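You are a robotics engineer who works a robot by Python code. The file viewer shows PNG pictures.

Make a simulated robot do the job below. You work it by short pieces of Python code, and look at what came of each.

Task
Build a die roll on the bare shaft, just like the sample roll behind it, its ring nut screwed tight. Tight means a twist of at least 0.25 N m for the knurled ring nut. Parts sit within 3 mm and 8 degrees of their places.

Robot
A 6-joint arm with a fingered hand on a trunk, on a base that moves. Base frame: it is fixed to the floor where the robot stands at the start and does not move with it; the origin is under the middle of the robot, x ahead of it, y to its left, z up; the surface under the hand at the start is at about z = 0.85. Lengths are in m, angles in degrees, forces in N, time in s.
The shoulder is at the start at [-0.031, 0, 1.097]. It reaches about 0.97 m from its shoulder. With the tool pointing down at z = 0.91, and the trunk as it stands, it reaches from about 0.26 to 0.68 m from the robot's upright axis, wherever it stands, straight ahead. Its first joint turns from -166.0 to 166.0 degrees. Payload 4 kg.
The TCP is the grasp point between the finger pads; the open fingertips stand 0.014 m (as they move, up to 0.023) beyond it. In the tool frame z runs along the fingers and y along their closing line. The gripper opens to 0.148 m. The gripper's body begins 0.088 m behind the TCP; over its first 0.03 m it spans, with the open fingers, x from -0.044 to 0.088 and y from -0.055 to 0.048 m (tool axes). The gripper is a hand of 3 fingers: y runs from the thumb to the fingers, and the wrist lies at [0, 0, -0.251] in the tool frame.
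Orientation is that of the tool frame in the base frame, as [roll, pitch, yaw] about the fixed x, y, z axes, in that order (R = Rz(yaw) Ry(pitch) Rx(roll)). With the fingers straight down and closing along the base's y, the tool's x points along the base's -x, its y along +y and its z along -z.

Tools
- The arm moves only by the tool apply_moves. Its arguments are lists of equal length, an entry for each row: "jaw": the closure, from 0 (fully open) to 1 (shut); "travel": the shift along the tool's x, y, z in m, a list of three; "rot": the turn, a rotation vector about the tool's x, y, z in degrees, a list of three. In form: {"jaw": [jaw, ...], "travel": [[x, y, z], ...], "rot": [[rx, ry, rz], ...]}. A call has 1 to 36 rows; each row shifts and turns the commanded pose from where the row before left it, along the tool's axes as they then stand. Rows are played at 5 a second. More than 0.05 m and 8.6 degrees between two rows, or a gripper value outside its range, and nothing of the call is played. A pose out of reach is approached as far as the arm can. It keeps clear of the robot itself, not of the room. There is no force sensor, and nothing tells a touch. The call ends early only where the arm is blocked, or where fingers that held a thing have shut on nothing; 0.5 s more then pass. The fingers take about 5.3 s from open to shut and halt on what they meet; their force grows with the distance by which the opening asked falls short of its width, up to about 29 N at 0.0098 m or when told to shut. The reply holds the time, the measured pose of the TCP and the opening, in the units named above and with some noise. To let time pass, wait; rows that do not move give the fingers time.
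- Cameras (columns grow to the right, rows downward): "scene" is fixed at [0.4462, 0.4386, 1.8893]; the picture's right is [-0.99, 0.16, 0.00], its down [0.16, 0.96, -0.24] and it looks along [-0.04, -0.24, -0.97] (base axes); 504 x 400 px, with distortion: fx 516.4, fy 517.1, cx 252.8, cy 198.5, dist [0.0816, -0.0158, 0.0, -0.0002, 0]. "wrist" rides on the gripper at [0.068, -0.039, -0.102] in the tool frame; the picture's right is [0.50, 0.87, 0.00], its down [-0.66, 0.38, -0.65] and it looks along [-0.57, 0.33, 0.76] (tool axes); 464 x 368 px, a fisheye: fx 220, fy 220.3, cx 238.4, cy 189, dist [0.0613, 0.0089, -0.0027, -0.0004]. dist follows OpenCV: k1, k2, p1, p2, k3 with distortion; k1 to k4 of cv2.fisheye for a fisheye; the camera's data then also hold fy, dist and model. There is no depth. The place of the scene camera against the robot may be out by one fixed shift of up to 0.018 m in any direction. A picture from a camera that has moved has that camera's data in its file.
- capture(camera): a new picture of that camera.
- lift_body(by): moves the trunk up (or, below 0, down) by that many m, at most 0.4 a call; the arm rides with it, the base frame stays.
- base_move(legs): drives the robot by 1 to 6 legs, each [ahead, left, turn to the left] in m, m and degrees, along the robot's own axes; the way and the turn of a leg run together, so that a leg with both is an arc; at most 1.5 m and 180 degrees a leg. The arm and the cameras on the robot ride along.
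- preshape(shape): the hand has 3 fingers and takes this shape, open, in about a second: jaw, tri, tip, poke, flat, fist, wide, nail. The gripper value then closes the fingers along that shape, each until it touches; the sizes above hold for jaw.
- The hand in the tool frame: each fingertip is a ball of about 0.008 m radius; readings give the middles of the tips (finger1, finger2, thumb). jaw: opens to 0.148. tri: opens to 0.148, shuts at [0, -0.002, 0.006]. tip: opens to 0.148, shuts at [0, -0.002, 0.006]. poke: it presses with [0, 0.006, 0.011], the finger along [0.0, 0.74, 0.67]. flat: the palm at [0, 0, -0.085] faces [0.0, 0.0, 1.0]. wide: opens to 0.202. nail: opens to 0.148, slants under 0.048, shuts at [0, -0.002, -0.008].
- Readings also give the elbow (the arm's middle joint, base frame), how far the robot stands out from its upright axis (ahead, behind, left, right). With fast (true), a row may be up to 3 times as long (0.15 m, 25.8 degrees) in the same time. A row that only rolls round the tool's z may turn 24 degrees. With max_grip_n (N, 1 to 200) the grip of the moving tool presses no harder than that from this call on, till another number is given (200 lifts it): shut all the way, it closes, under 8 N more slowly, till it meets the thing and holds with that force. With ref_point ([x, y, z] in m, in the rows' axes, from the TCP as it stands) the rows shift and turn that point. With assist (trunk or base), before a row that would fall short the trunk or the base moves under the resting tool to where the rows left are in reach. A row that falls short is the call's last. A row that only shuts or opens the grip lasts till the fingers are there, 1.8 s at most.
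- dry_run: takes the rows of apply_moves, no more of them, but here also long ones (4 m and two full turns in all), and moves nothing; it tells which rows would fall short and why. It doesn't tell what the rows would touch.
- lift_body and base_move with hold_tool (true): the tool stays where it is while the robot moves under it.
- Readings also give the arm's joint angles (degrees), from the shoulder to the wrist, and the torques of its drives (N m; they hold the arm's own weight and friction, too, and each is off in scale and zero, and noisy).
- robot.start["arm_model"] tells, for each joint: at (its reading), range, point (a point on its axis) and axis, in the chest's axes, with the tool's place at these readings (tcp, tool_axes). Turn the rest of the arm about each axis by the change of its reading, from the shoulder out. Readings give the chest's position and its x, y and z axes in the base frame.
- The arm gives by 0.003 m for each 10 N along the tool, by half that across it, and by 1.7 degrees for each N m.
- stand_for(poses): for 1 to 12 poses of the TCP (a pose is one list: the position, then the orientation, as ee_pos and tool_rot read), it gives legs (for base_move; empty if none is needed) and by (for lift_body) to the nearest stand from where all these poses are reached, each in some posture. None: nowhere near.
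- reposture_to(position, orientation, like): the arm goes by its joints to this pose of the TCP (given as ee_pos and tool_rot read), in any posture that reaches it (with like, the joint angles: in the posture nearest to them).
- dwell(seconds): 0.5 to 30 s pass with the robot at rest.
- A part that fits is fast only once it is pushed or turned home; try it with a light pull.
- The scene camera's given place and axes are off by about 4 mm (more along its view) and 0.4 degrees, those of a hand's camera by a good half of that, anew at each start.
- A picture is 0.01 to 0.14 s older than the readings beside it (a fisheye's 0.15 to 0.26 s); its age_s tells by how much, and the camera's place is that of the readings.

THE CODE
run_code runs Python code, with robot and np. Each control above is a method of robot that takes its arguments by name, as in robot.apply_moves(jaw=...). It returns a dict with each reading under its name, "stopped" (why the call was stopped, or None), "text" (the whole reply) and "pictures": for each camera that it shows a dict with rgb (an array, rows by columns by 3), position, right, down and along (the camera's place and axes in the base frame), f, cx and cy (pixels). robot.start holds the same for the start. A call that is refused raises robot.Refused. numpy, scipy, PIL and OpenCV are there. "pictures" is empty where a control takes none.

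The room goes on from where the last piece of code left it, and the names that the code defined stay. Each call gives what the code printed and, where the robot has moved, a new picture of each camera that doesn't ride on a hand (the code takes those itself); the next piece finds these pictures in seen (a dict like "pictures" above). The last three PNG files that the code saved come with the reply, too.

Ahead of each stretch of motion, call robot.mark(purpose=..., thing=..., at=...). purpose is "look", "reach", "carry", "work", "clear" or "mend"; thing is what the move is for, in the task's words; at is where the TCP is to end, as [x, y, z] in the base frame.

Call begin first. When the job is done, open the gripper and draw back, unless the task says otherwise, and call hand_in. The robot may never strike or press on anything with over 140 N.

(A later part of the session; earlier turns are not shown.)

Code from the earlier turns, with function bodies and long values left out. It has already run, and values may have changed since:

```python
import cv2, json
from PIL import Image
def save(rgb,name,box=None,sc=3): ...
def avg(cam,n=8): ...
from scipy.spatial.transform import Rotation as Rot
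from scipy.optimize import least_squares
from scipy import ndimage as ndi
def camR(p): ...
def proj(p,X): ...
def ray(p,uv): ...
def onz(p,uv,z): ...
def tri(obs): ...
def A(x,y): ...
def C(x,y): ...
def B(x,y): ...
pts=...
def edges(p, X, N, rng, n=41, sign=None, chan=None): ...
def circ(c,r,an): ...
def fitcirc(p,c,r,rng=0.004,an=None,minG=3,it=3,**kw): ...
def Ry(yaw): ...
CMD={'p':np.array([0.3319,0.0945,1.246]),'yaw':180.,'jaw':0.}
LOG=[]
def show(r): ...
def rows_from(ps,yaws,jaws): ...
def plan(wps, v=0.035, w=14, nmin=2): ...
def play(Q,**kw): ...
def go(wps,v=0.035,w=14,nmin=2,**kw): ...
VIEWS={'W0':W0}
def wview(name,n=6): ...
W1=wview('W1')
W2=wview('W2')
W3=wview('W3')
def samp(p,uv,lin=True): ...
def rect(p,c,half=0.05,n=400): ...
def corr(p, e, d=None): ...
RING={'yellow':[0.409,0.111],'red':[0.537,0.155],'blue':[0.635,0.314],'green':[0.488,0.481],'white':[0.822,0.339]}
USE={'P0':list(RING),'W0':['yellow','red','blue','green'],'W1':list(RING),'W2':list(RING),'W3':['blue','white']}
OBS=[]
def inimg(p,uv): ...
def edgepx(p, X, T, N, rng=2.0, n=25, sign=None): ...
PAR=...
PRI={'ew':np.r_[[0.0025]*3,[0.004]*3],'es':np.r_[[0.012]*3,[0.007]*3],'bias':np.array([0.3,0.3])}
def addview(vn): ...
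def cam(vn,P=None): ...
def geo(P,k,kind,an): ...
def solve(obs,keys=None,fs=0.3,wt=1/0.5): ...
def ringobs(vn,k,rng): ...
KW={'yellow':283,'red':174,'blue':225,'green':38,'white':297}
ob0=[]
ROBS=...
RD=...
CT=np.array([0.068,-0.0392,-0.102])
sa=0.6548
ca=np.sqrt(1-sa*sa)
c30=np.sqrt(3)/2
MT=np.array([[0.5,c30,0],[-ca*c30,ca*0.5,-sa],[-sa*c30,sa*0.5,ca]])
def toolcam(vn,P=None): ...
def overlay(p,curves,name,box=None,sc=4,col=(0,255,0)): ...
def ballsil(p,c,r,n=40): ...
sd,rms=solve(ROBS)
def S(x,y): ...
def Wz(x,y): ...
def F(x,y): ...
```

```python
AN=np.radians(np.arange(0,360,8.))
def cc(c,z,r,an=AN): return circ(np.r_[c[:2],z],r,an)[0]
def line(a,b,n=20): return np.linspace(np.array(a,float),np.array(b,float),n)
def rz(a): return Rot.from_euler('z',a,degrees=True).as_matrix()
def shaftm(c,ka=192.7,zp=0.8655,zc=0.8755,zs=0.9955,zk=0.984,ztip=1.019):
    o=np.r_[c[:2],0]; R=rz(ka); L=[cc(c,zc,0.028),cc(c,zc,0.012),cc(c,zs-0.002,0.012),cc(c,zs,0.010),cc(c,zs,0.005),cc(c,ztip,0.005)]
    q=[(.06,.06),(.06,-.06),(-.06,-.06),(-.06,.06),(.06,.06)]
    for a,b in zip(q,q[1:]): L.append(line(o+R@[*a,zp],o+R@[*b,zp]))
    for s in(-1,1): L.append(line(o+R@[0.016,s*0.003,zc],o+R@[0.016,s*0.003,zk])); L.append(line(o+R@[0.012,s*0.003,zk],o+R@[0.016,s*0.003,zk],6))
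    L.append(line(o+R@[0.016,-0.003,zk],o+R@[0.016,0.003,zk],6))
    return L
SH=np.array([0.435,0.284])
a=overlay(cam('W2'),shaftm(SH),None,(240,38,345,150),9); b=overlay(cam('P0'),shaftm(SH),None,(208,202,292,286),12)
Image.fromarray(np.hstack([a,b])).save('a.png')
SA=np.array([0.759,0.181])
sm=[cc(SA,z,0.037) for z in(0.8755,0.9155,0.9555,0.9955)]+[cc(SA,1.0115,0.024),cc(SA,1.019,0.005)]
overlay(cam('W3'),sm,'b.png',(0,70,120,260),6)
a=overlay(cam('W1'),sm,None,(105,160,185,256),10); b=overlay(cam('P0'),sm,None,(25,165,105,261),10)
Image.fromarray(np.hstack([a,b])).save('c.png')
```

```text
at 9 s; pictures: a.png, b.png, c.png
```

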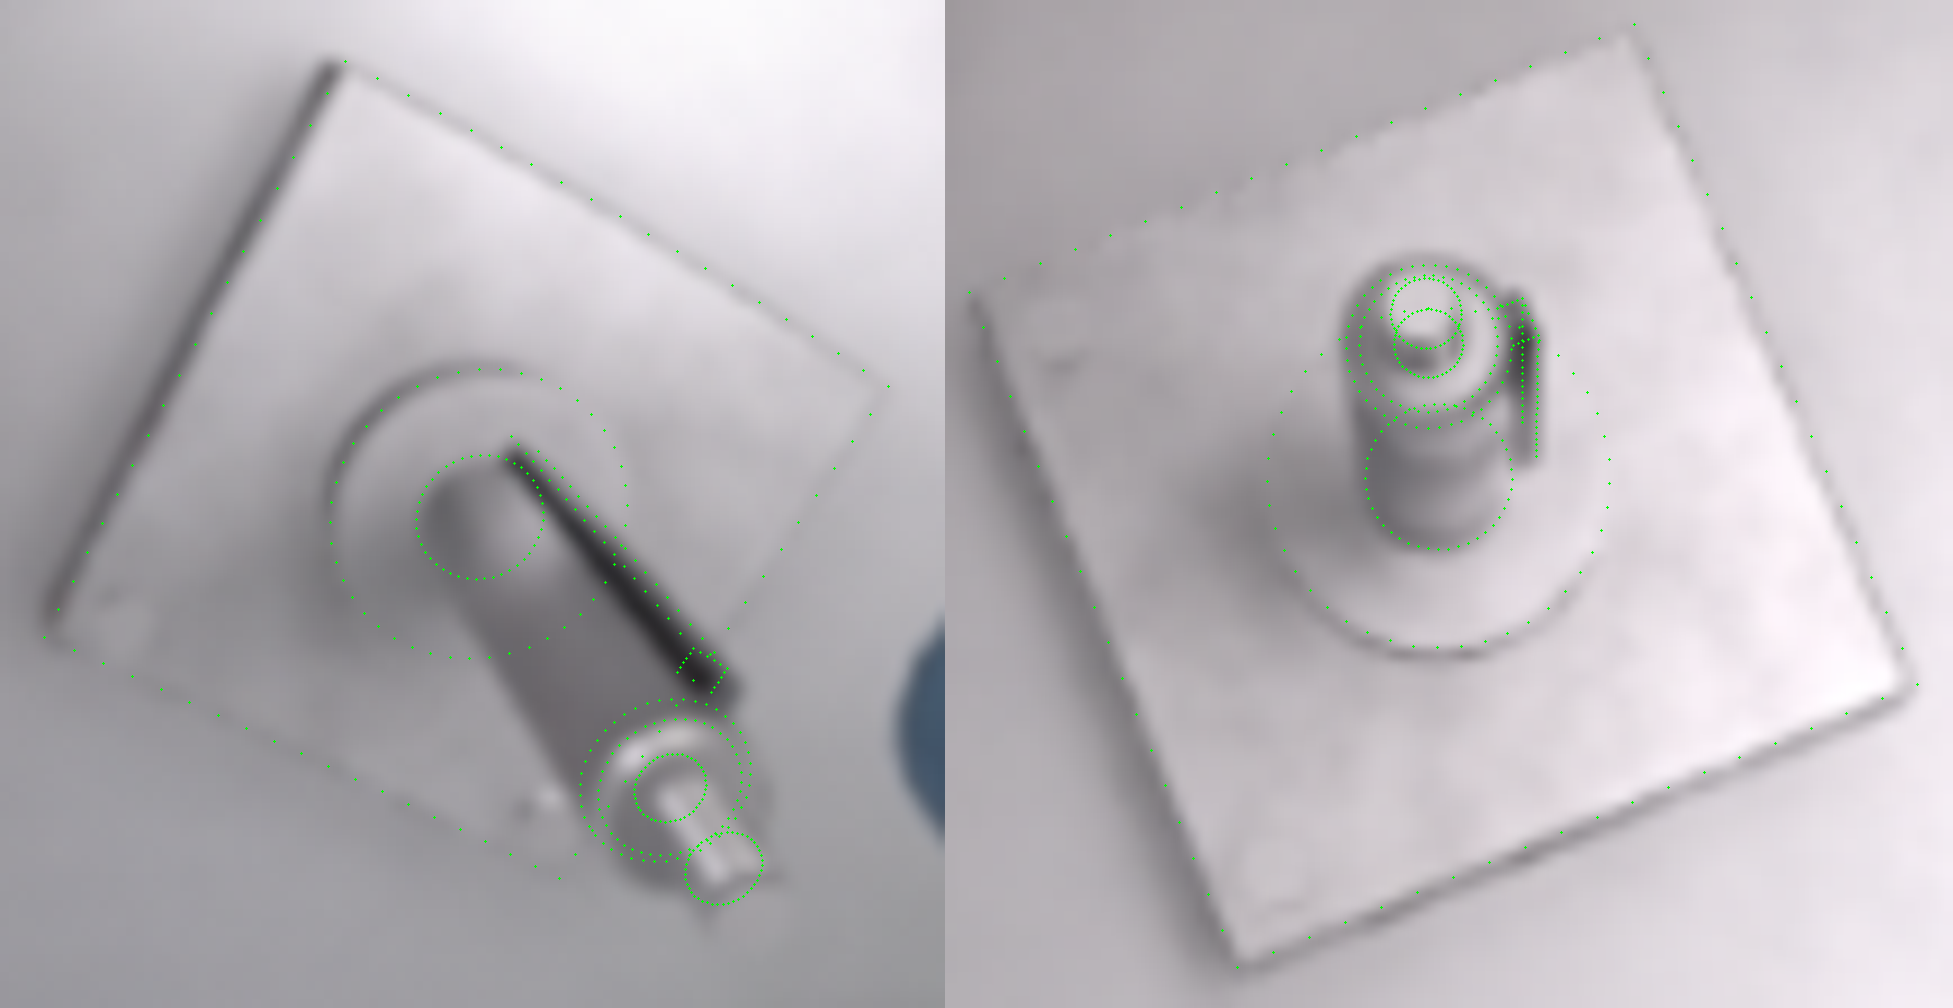

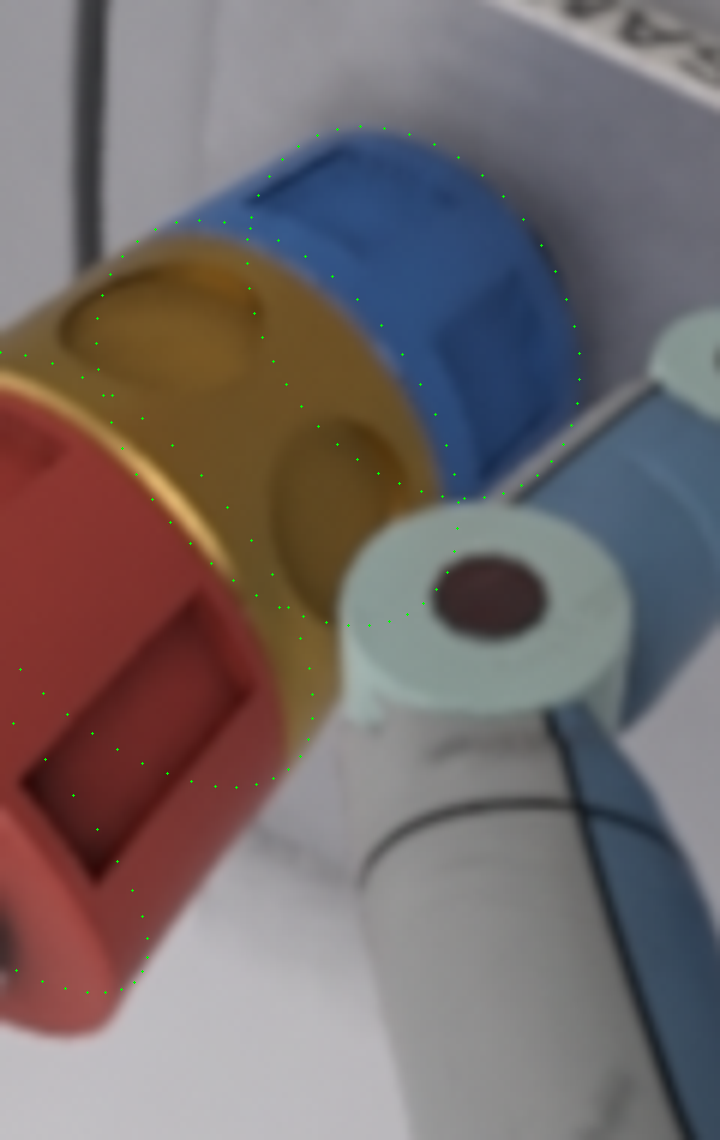

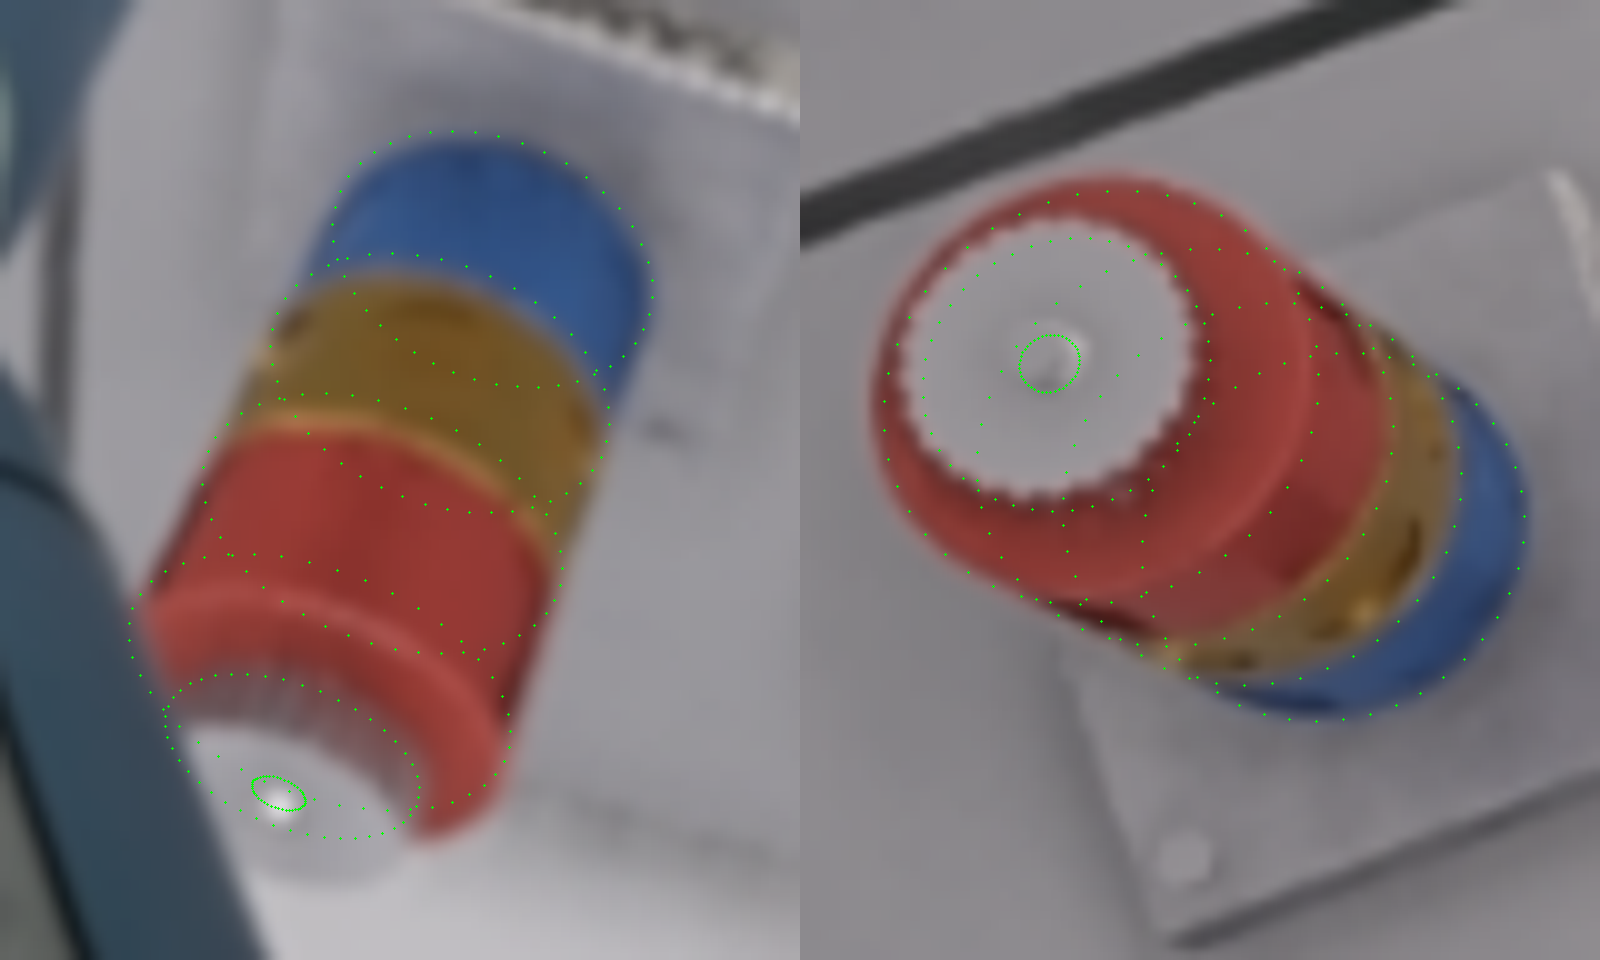

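```python
def toolpose(vn):
    p=VIEWS[vn]; p=corr(p,np.zeros(6),PAR.get('d'+vn)); R=camR(p).T@MT
    return p['position']-R@CT,R
tp,R=toolpose('W3'); print(tp,Rot.from_matrix(R).as_euler('xyz',degrees=True))
CMD['p']=tp.copy()
tgt=np.r_[PAR['blue']+[0.0003,-0.0001],0.8845]
robot.mark(purpose='reach',thing='blue ring',at=tgt.tolist())
r=go([(tgt+[0,0,0.03],195.5,0.36),(tgt,195.5,0.40)],v=0.02)
W4=wview('W4'); addview('W4'); USE['W4']=['blue']
for rng in(3,1.5):
    o4=ringobs('W4','blue',rng); sd,rms=solve(ROBS+o4)
ROBS+=o4
tp,R=toolpose('W4'); print(rms,tp,PAR['blue'],PAR['zt'],PAR['z0'],PAR['R'],PAR['r'],'ring in tool',R.T@(np.r_[PAR['blue'],PAR['zt']]-tp))
overlay(cam('W4'),[geo(PAR,'blue',k,AN)[0] for k in('in','out','bot')],'a.png',sc=3);
```

```text
[0.6342 0.3138 0.9639] [ 179.8297   -0.2396 -165.008 ]
t 10.6 stop None pos [0.6453, 0.3213, 0.8858] rot [179.6, 0.0, -164.4] w 0.0855 cmd [0.6436 0.3213 0.8845] 195.5 0.4
  tips [[0.0429, 0.0245, 0.0056], [-0.0422, 0.0253, 0.0061], [-0.0004, -0.0523, 0.0058]] q [3.8, 50.2, 0.0, 57.5, 1.0, 63.5, -96.6] tau [0.75, -24.8, -0.13, -6.81, -0.08, -0.05, -0.03]
W4 [0.5884 0.2644 0.9874] [-0.7131  0.701   0.0049] [ 0.4567  0.4698 -0.7554]
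0.1986608397658109 [0.6439 0.3207 0.8856] [0.6426 0.3214] [0.8856] [0.8458] [0.0368] [0.0132] ring in tool [ 0.001  0.001 -0.   ]
at 11 s; pictures: scene, a.png
```

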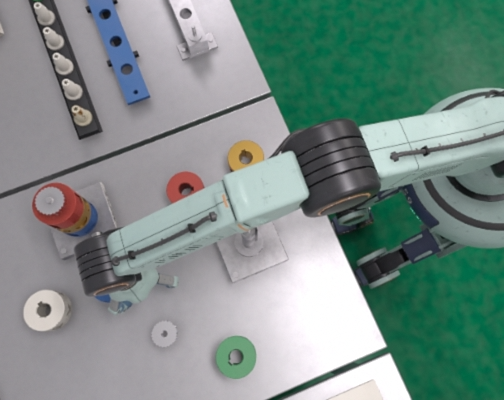

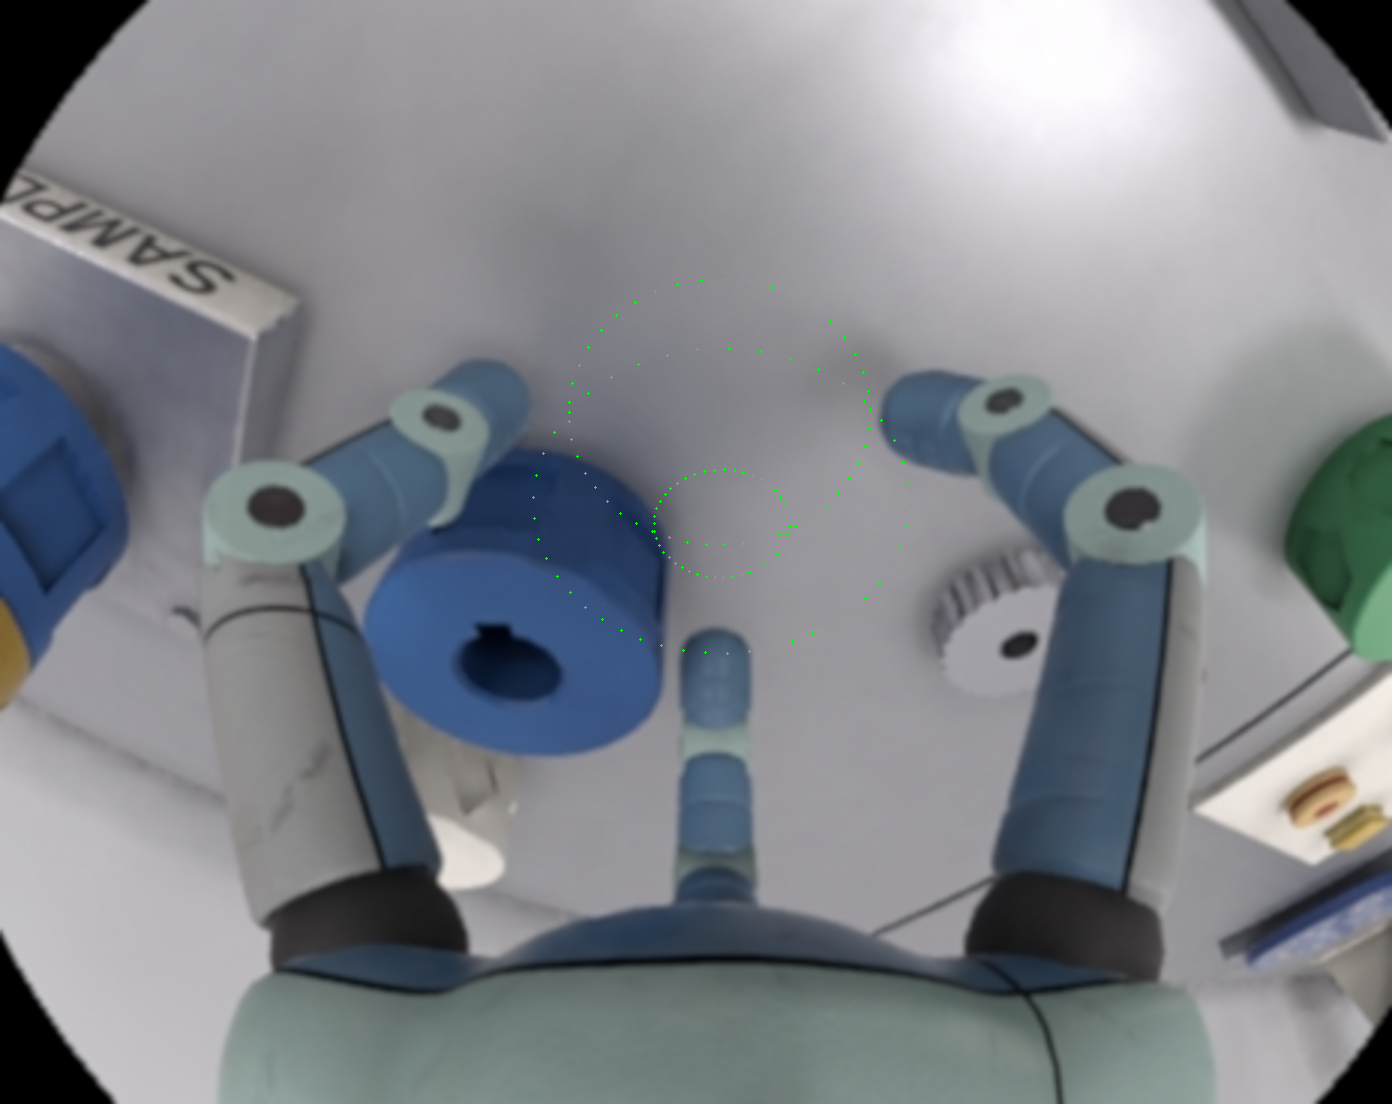

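```python
ROBS=[o for o in ROBS if o[0]!='W4']; PAR['dW4'][:]=0; sd,rms=solve(ROBS)
p=cam('W4'); c=onz(p,F(509,667),PAR['zt'][0])[0]; print(c)
PAR['blue2']=c[:2].copy(); KW['blue2']=225
for rng in(4,2,1.5):
    o4=ringobs('W4','blue2',rng); sd,rms=solve(o4,['blue2','dW4'])
print(PAR['blue'],PAR['blue2'],rms,PAR['dW4'],toolpose('W4')[0])
overlay(cam('W4'),[geo(PAR,'blue2',k,AN)[0] for k in('in','out','bot')]+[proj(toolcam('W4'),ballsil(toolcam('W4'),np.array(t),0.008)) for t in r['fingertips']],'a.png',(90,100,370,290),5)
save(rect(cam('W4'),np.r_[PAR['blue2'],PAR['zt']]),'b.png',sc=2)
P2=avg('scene',6); save(P2['rgb'],'c.png',(15,160,215,360),6)
print(r['text'])
```

```text
[0.7087 0.3156 0.8854]
[0.6433 0.3214] [0.7071 0.3154] 0.32588667430265544 [-0.     -0.001   0.0011  0.0008 -0.0002 -0.0002] [0.6431 0.3207 0.8839]
t: 10.6
ee_pos: [0.6453, 0.3213, 0.8858]
tool_rot: [179.6, 0.0, -164.4]
width: 0.0855
shape: jaw
fingertips: [[0.0429, 0.0245, 0.0056], [-0.0422, 0.0253, 0.0061], [-0.0004, -0.0523, 0.0058]]
joint angles: [3.8, 50.2, 0.0, 57.5, 1.0, 63.5, -96.6]
joint torques: [0.75, -24.8, -0.13, -6.81, -0.08, -0.05, -0.03]
elbow: [0.3235, 0.2666, 1.2584]
joints allow a turn about the tool's z of: [270.0, -70.0]
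trunk travel left (down, up): [-0.249, 0.068]
robot x, y, heading: [0.016, 0.2196, 13.0]
stands out: [0.705, 0.293, 0.335, 0.26]
chest position: [-0.042, 0.2054, 1.1018]
chest axes: [[0.9624, 0.2231, -0.1547], [-0.2258, 0.9742, 0.0], [0.1507, 0.0349, 0.988]]
at 11 s; pictures: a.png, b.png, c.png
```

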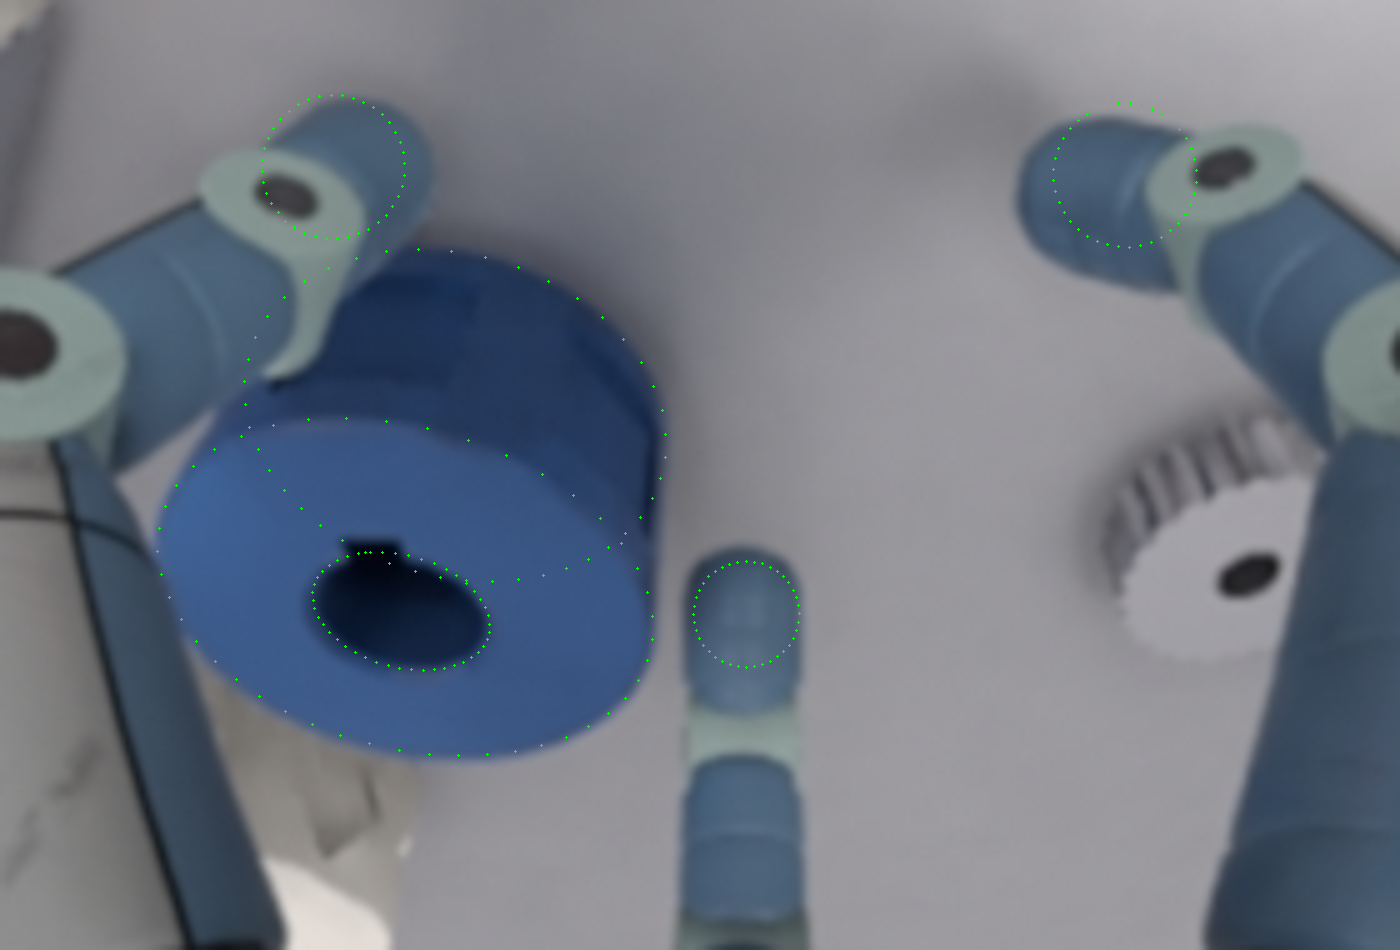

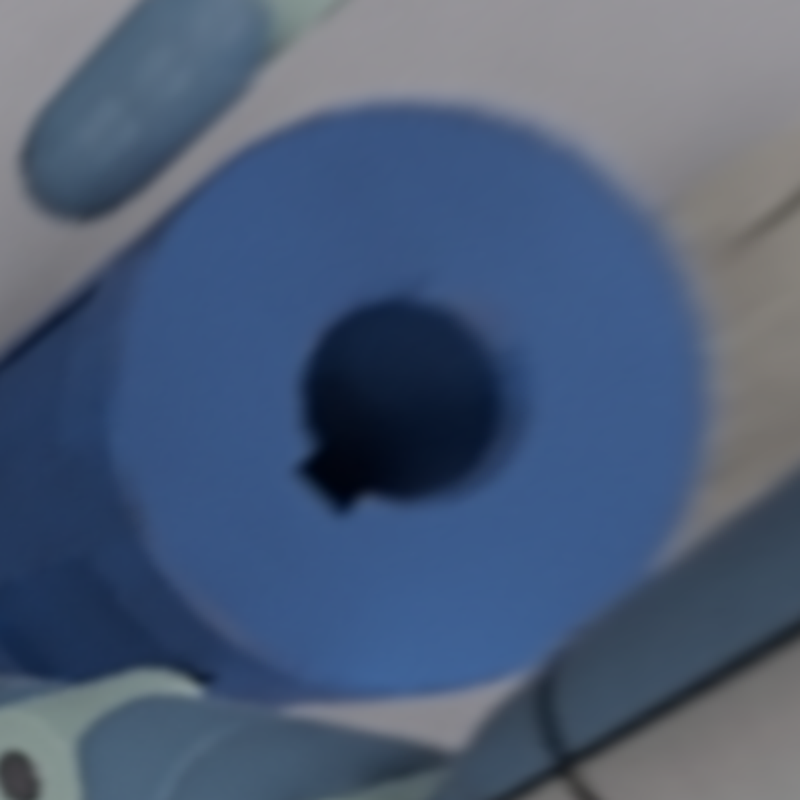

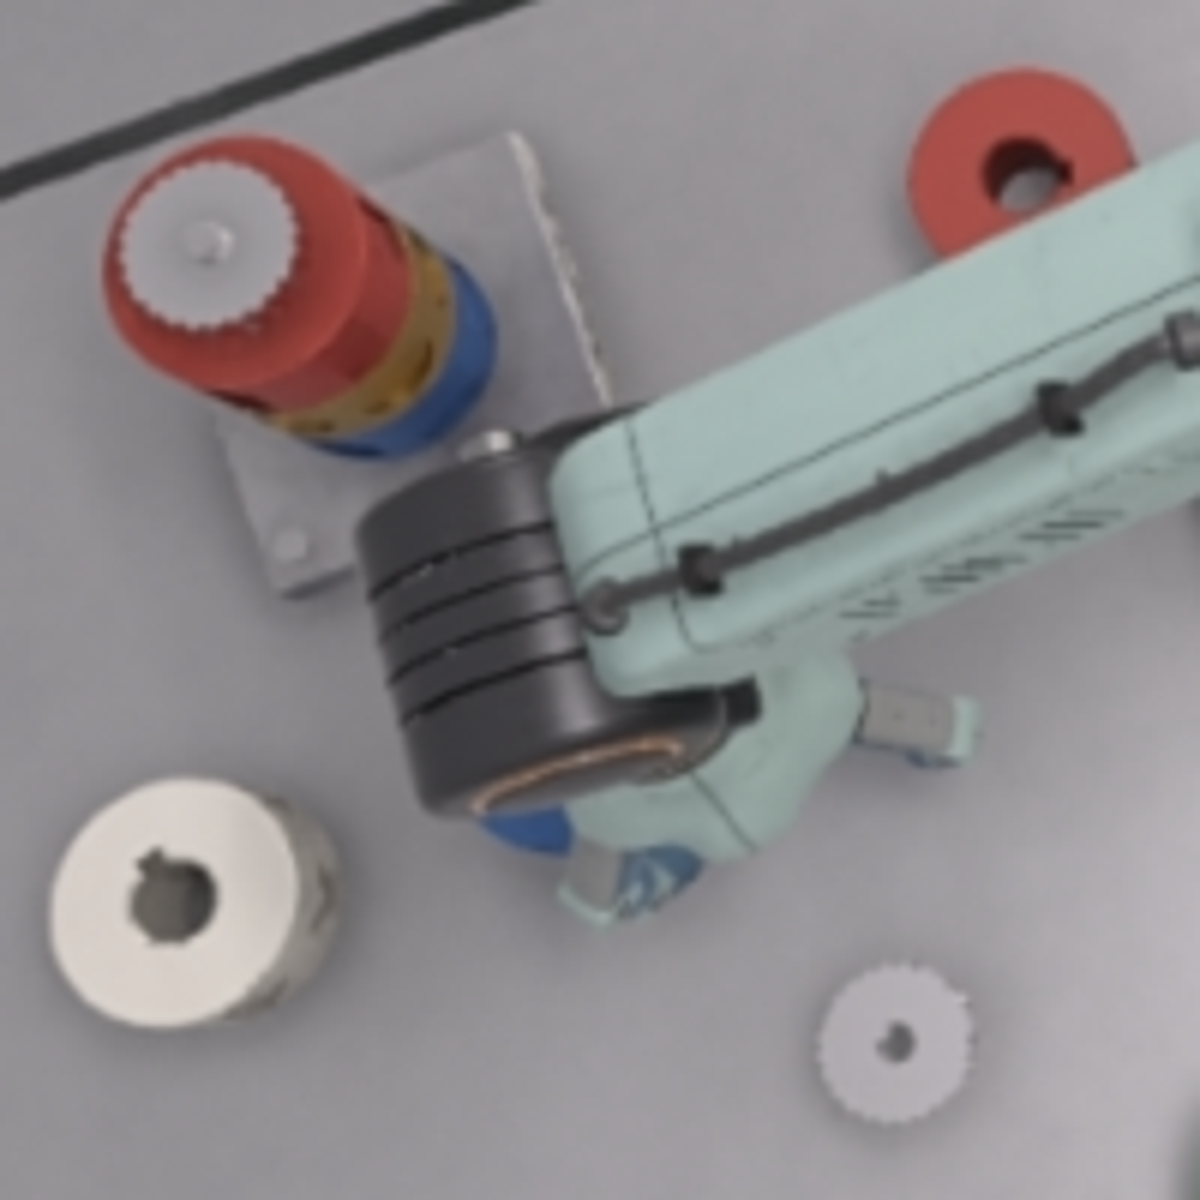

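```python
r=robot.dwell(seconds=0.5); show(r)
W5=wview('W5'); 
overlay(toolcam('W5'),[ballsil(toolcam('W5'),np.array(t),0.008) for t in r['fingertips']],'a.png',(90,100,370,290),5)
print(robot.dry_run(**rows_from([[0.643,0.321,0.92],[0.707,0.3154,0.92],[0.707,0.3154,0.88]],[195.5]*3,[0.2]*3))['text'])
```

```text
t 11.1 stop None pos [0.6453, 0.3214, 0.8861] rot [179.6, 0.0, -164.4] w 0.0884 cmd [0.6436 0.3213 0.8845] 195.5 0.4
  tips [[0.0454, 0.0264, 0.0061], [-0.0447, 0.0264, 0.0061], [-0.0004, -0.0523, 0.0058]] q [3.8, 50.1, 0.0, 57.6, 1.0, 63.5, -96.6] tau [0.92, -24.69, 0.0, -7.12, -0.06, 0.06, -0.04]
W5 [0.5884 0.2644 0.9876] [-0.7131  0.701   0.0043] [ 0.4573  0.4699 -0.755 ]
would fall short: row 2, 3 (row 2: the arm is stretched; short by 0.007 m and 0.0 degrees; the last pose is in reach with the trunk moved by 0.05 m; with assist the robot looks for a place from which the rows are in reach)
fingertips at the last pose, as now bent (base frame): [[0.657, 0.329, 0.876], [0.743, 0.353, 0.876], [0.721, 0.266, 0.876]]
at 11 s; pictures: scene, a.png
```

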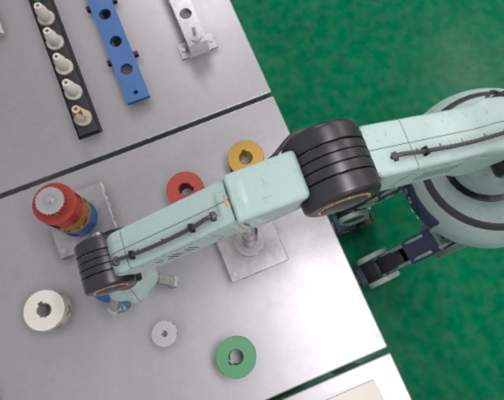

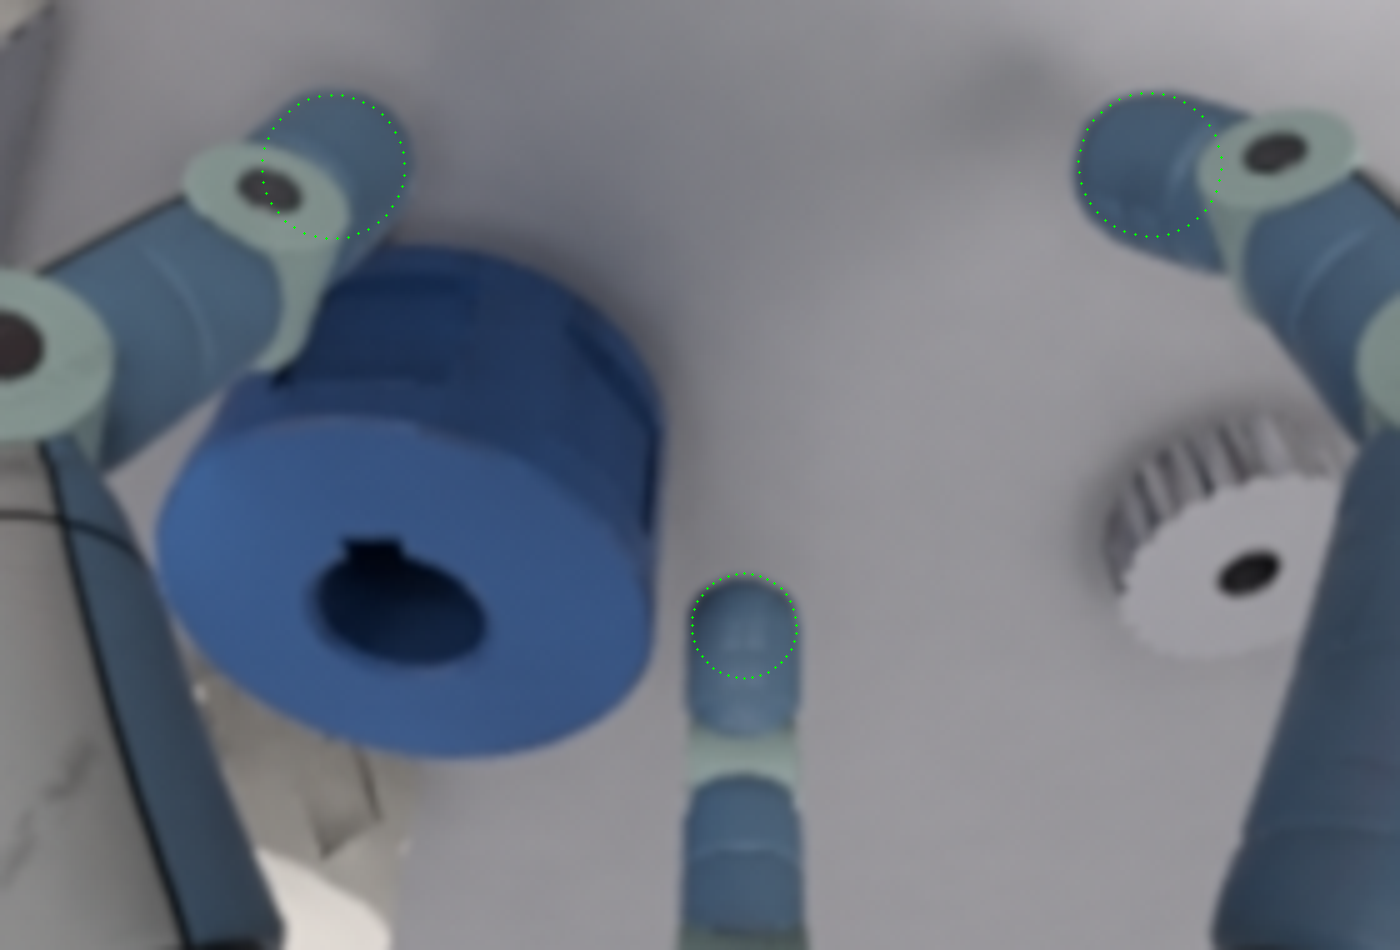

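```python
def go(wps,v=0.035,w=14,nmin=2,hold=1,**kw):
    Q=plan(wps,v,w,nmin); return play(np.vstack([Q]+[Q[-1:]]*hold),**kw)
def wview(name,n=6):
    p=avg('wrist',n); VIEWS[name]=p; p['cmd']=dict(CMD); addview(name); return p
CMD['p']=np.array([0.644,0.321,0.885])
robot.mark(purpose='mend',thing='blue ring',at=[0.707,0.3154,0.92])
r=go([([0.644,0.321,0.922],196,0.22)],v=0.01,hold=0,max_grip_n=8)
r=robot.base_move(legs=[[0.045,0,0]]); print(r['text'])
W6=wview('W6')
for rng in(4,2,1.5):
    o6=ringobs('W6','blue2',rng); sd,rms=solve(o6,['blue2'])
tp,R=toolpose('W6'); print(rms,PAR['blue2'],tp,Rot.from_matrix(R).as_euler('xyz',degrees=True))
overlay(cam('W6'),[geo(PAR,'blue2',k,AN)[0] for k in('in','out','bot')]+[geo(PAR,'white','out',AN)[0],cc([0.6226,0.4278],0.8613,0.024)]+[proj(toolcam('W6'),ballsil(toolcam('W6'),np.array(t),0.008)) for t in r['fingertips']],'a.png',sc=3);
```

```text
t 12.4 stop None pos [0.644, 0.3217, 0.9243] rot [179.8, -0.1, -164.0] w 0.1133 cmd [0.644 0.321 0.922] 196.0 0.22
  tips [[0.0558, 0.0318, 0.0067], [-0.0562, 0.0329, 0.0064], [0.0005, -0.0658, 0.0056]] q [3.8, 47.4, 0.0, 56.6, 0.9, 67.2, -97.0] tau [0.75, -23.48, 0.0, -7.53, -0.05, 0.11, -0.04]
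t: 13.8
ee_pos: [0.6861, 0.331, 0.9228]
tool_rot: [179.8, -0.1, -164.0]
width: 0.1135
shape: jaw
fingertips: [[0.0558, 0.0318, 0.0067], [-0.0562, 0.0329, 0.0064], [0.0005, -0.0658, 0.0056]]
joint angles: [3.8, 47.4, 0.0, 56.5, 0.9, 67.2, -97.0]
joint torques: [0.89, -24.13, -0.11, -6.98, -0.06, -0.07, -0.06]
elbow: [0.3588, 0.2771, 1.2725]
trunk travel left (down, up): [-0.249, 0.068]
robot x, y, heading: [0.0617, 0.2283, 13.3]
stands out: [0.707, 0.293, 0.335, 0.26]
chest position: [-0.0001, 0.2145, 1.1008]
chest axes: [[0.9625, 0.2232, -0.1541], [-0.2259, 0.9742, 0.0], [0.1501, 0.0348, 0.9881]]
0.30974632874376007 [0.7079 0.3149] [0.6857 0.3307 0.9244] [ 179.829    -0.046  -164.0175]
at 14 s; pictures: scene, a.png
```

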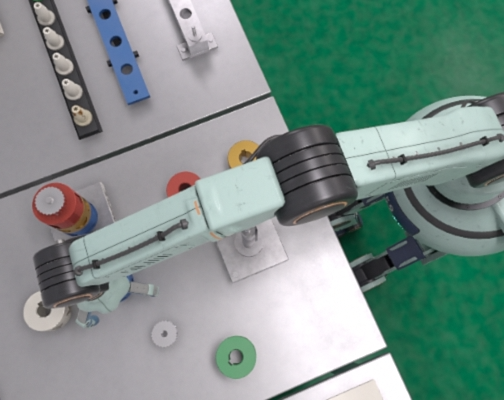

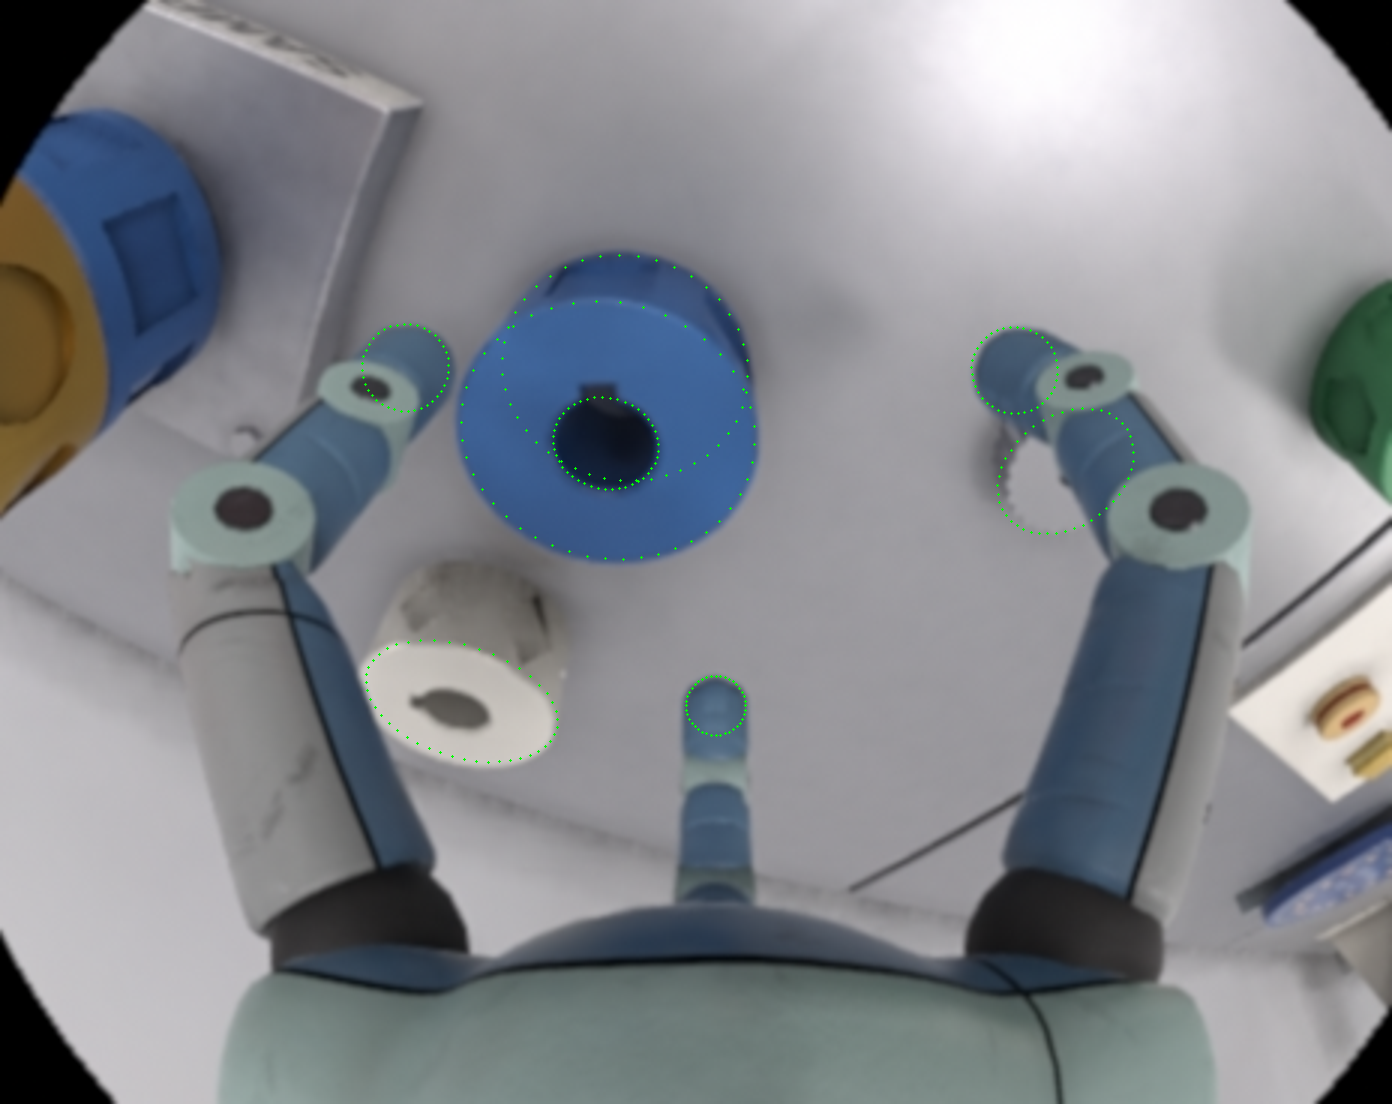

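```python
CMD['p']=np.array([0.6858,0.3308,0.9238])
tgt=np.array([0.7078,0.315,0.884])
robot.mark(purpose='mend',thing='blue ring',at=tgt.tolist())
r=go([(tgt+[0,0,0.028],196,None),(tgt,196,None)],v=0.009)
W7=wview('W7')
for rng in(4,2,1.5):
    o7=ringobs('W7','blue2',rng); sd,rms=solve(o6+o7,['blue2','dW6','dW7'])
tp,R=toolpose('W7'); print(rms,PAR['blue2'],tp,Rot.from_matrix(R).as_euler('xyz',degrees=True),'ring in tool',R.T@(np.r_[PAR['blue2'],PAR['zt']]-tp))
def tipsov(vn,r): return [proj(toolcam(vn),ballsil(toolcam(vn),np.array(t),0.008)) for t in r['fingertips']]
overlay(cam('W7'),[geo(PAR,'blue2',k,AN)[0] for k in('in','out','bot')]+tipsov('W7',r),'a.png',sc=3);
```

```text
t 15.7 stop None pos [0.7074, 0.316, 0.8832] rot [179.8, -0.1, -164.0] w 0.1135 cmd [0.7078 0.315  0.884 ] 196.0 0.22
  tips [[0.0558, 0.0318, 0.0067], [-0.0562, 0.0329, 0.0064], [0.0005, -0.0658, 0.0056]] q [5.4, 54.4, 0.0, 49.4, 1.2, 67.5, -98.7] tau [1.05, -25.09, -0.13, -7.04, -0.06, -0.05, -0.04]
0.2699896755153514 [0.707 0.315] [0.7081 0.3155 0.882 ] [ 179.7808   -0.2383 -164.0544] ring in tool [ 0.0013 -0.0002 -0.0034]
at 16 s; pictures: scene, a.png
```

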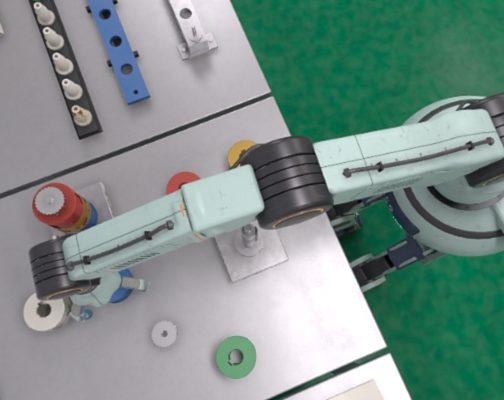

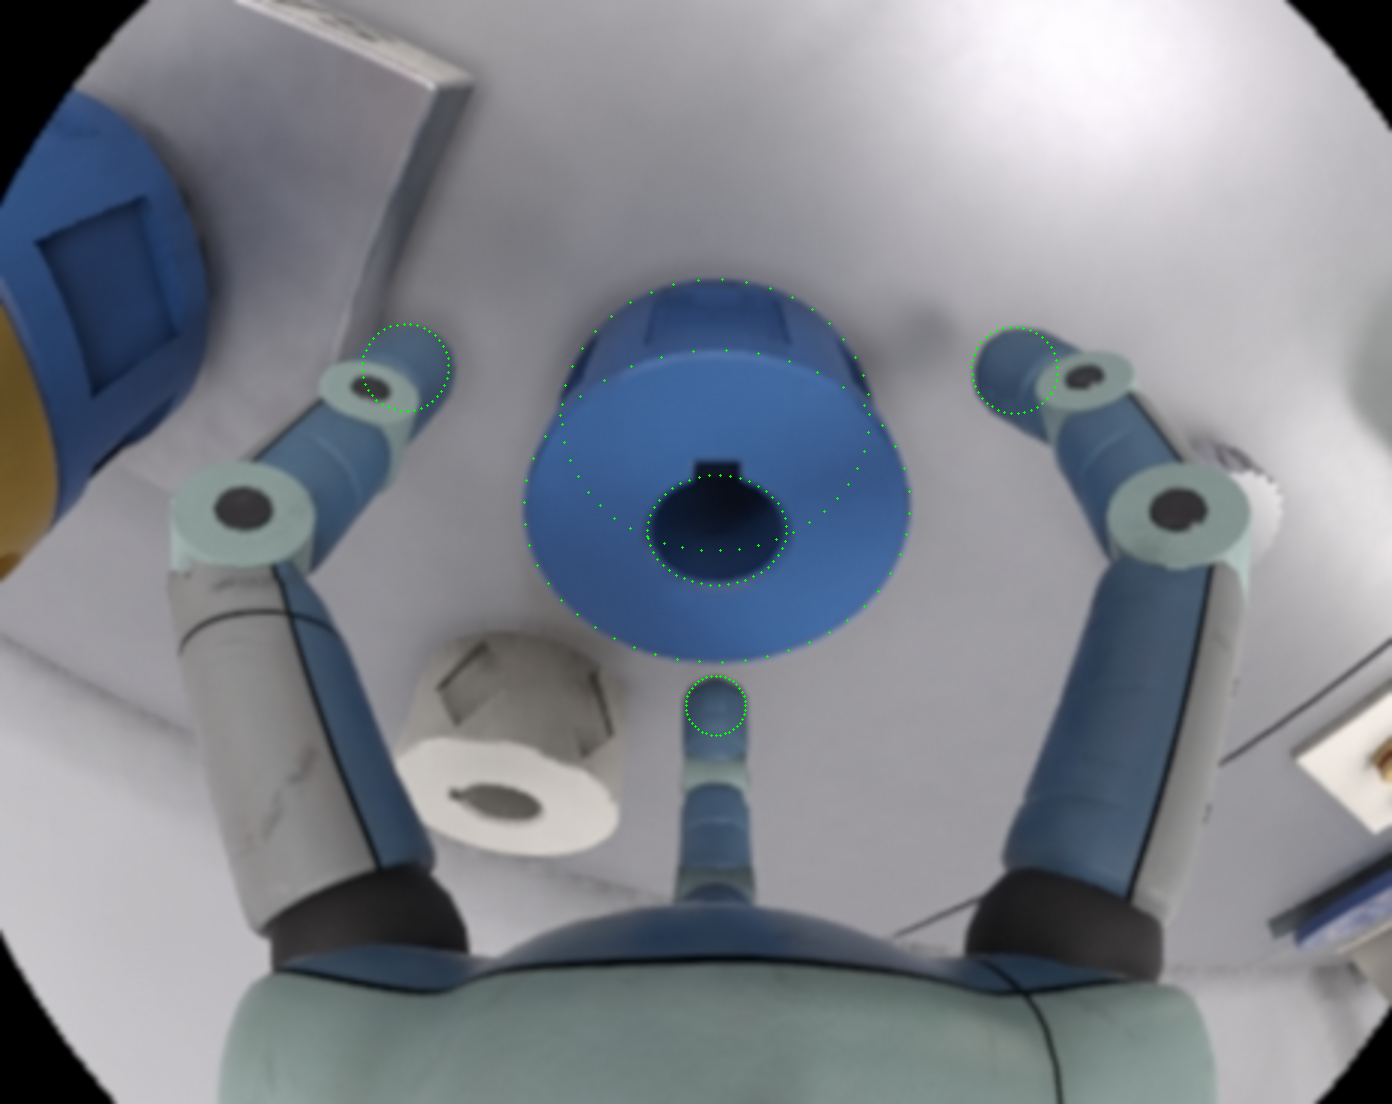

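```python
def grip(j,hold=1,**kw):
    return play(np.array([np.r_[CMD['p'],CMD['yaw'],j]]*(1+hold)),**kw)
def inhand(vn,x0=(0,0,-0.003,0,0),draw='a.png',r_=None,H=0.040):
    # pose of the held ring in the tool frame: top centre and tilt
    p=toolcam(vn); an=np.radians(np.arange(0,360,4.)); x=np.array(x0,float)
    def G(x,kind,a):
        R=Rot.from_rotvec([x[3],x[4],0]).as_matrix(); X,N=circ([0,0,H if kind=='bot' else 0],PAR['r'][0] if kind=='in' else PAR['R'][0],a)
        return X@R.T+x[:3],N@R.T
    for rng in(5,3,1.5,1.5):
        ob=[]
        for kind in('out','bot','in'):
            X,N=G(x,kind,an); T=np.cross([0,0,1.],N); face=((p['position']-X)*N).sum(1)
            uv,m,g=edgepx(p,X,T,N,rng); ok=g>1.5
            nearf=np.min([np.abs((np.degrees(an)-a+180)%360-180) for a in(30,150,270)],0)<20
            if kind=='out': ok&=~nearf
            if kind=='bot': ok&=face>0.015
            ob.append((kind,an[ok],uv[ok],m[ok],((face<0)|(kind=='bot'))[ok]*(kind!='in')))
        f=lambda x: np.concatenate([((proj(p,G(x,k,a)[0])-uv)*m).sum(1)+sg*PAR['bias'][1] for k,a,uv,m,sg in ob])
        s=least_squares(f,x,loss='cauchy',f_scale=0.3,x_scale=[1e-3]*3+[1e-2]*2); x=s.x
    # keyway: darkest arc just outside the bore
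    a=np.radians(np.arange(0,360,0.5)); R=Rot.from_rotvec([x[3],x[4],0]).as_matrix(); ks=[]
    for rr in(0.0152,0.0157):
        I=samp(p,proj(p,circ([0,0,0],rr,a)[0]@R.T+x[:3])).sum(1); j=np.argmin(ndi.uniform_filter1d(I,50,mode='wrap'))
        J=np.arange(j-60,j+61); I=I[J%720]; bg=np.linspace(I[:10].mean(),I[-10:].mean(),121); d=np.clip((bg-I)/(bg-I.min())*2-0.5,0,1)
        ks.append(((d*J).sum()/d.sum()*0.5,d.sum()*np.radians(0.5)*rr))
    print('in hand',x[:3],'tilt',np.degrees(x[3:]),'res',np.median(np.abs(s.fun)).round(2),'keyway',np.array(ks))
    if draw: overlay(p,[G(x,k,AN)[0] for k in('out','in','bot')],draw,sc=3)
    return x,np.mean(ks,0)[0]
x7,k7=inhand('W7',draw=None)
robot.mark(purpose='reach',thing='blue ring',at=tgt.tolist())
r=grip(0.6,hold=2,max_grip_n=7.5)
W8=wview('W8'); x8,k8=inhand('W8')
```

```text
in hand [ 0.0013 -0.0002 -0.0034] tilt [ 0.2161 -0.1964] res 0.19 keyway [[329.8049   0.0086]
 [329.9116   0.0086]]
t 17.4 stop None pos [0.7076, 0.3161, 0.883] rot [179.8, -0.1, -164.0] w 0.0712 cmd [0.7078 0.315  0.884 ] 196.0 0.6
  tips [[0.0358, 0.0201, 0.0063], [-0.0344, 0.0184, 0.0056], [-0.0004, -0.0468, 0.0062]] q [5.4, 54.4, 0.0, 49.4, 1.2, 67.4, -98.7] tau [1.21, -25.45, -0.07, -7.96, -0.03, 0.13, -0.07]
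in hand [-0.0012 -0.0029 -0.0054] tilt [-0.1788 -0.1286] res 0.3 keyway [[331.5229   0.0089]
 [331.543    0.009 ]]
at 17 s; pictures: scene, a.png
```

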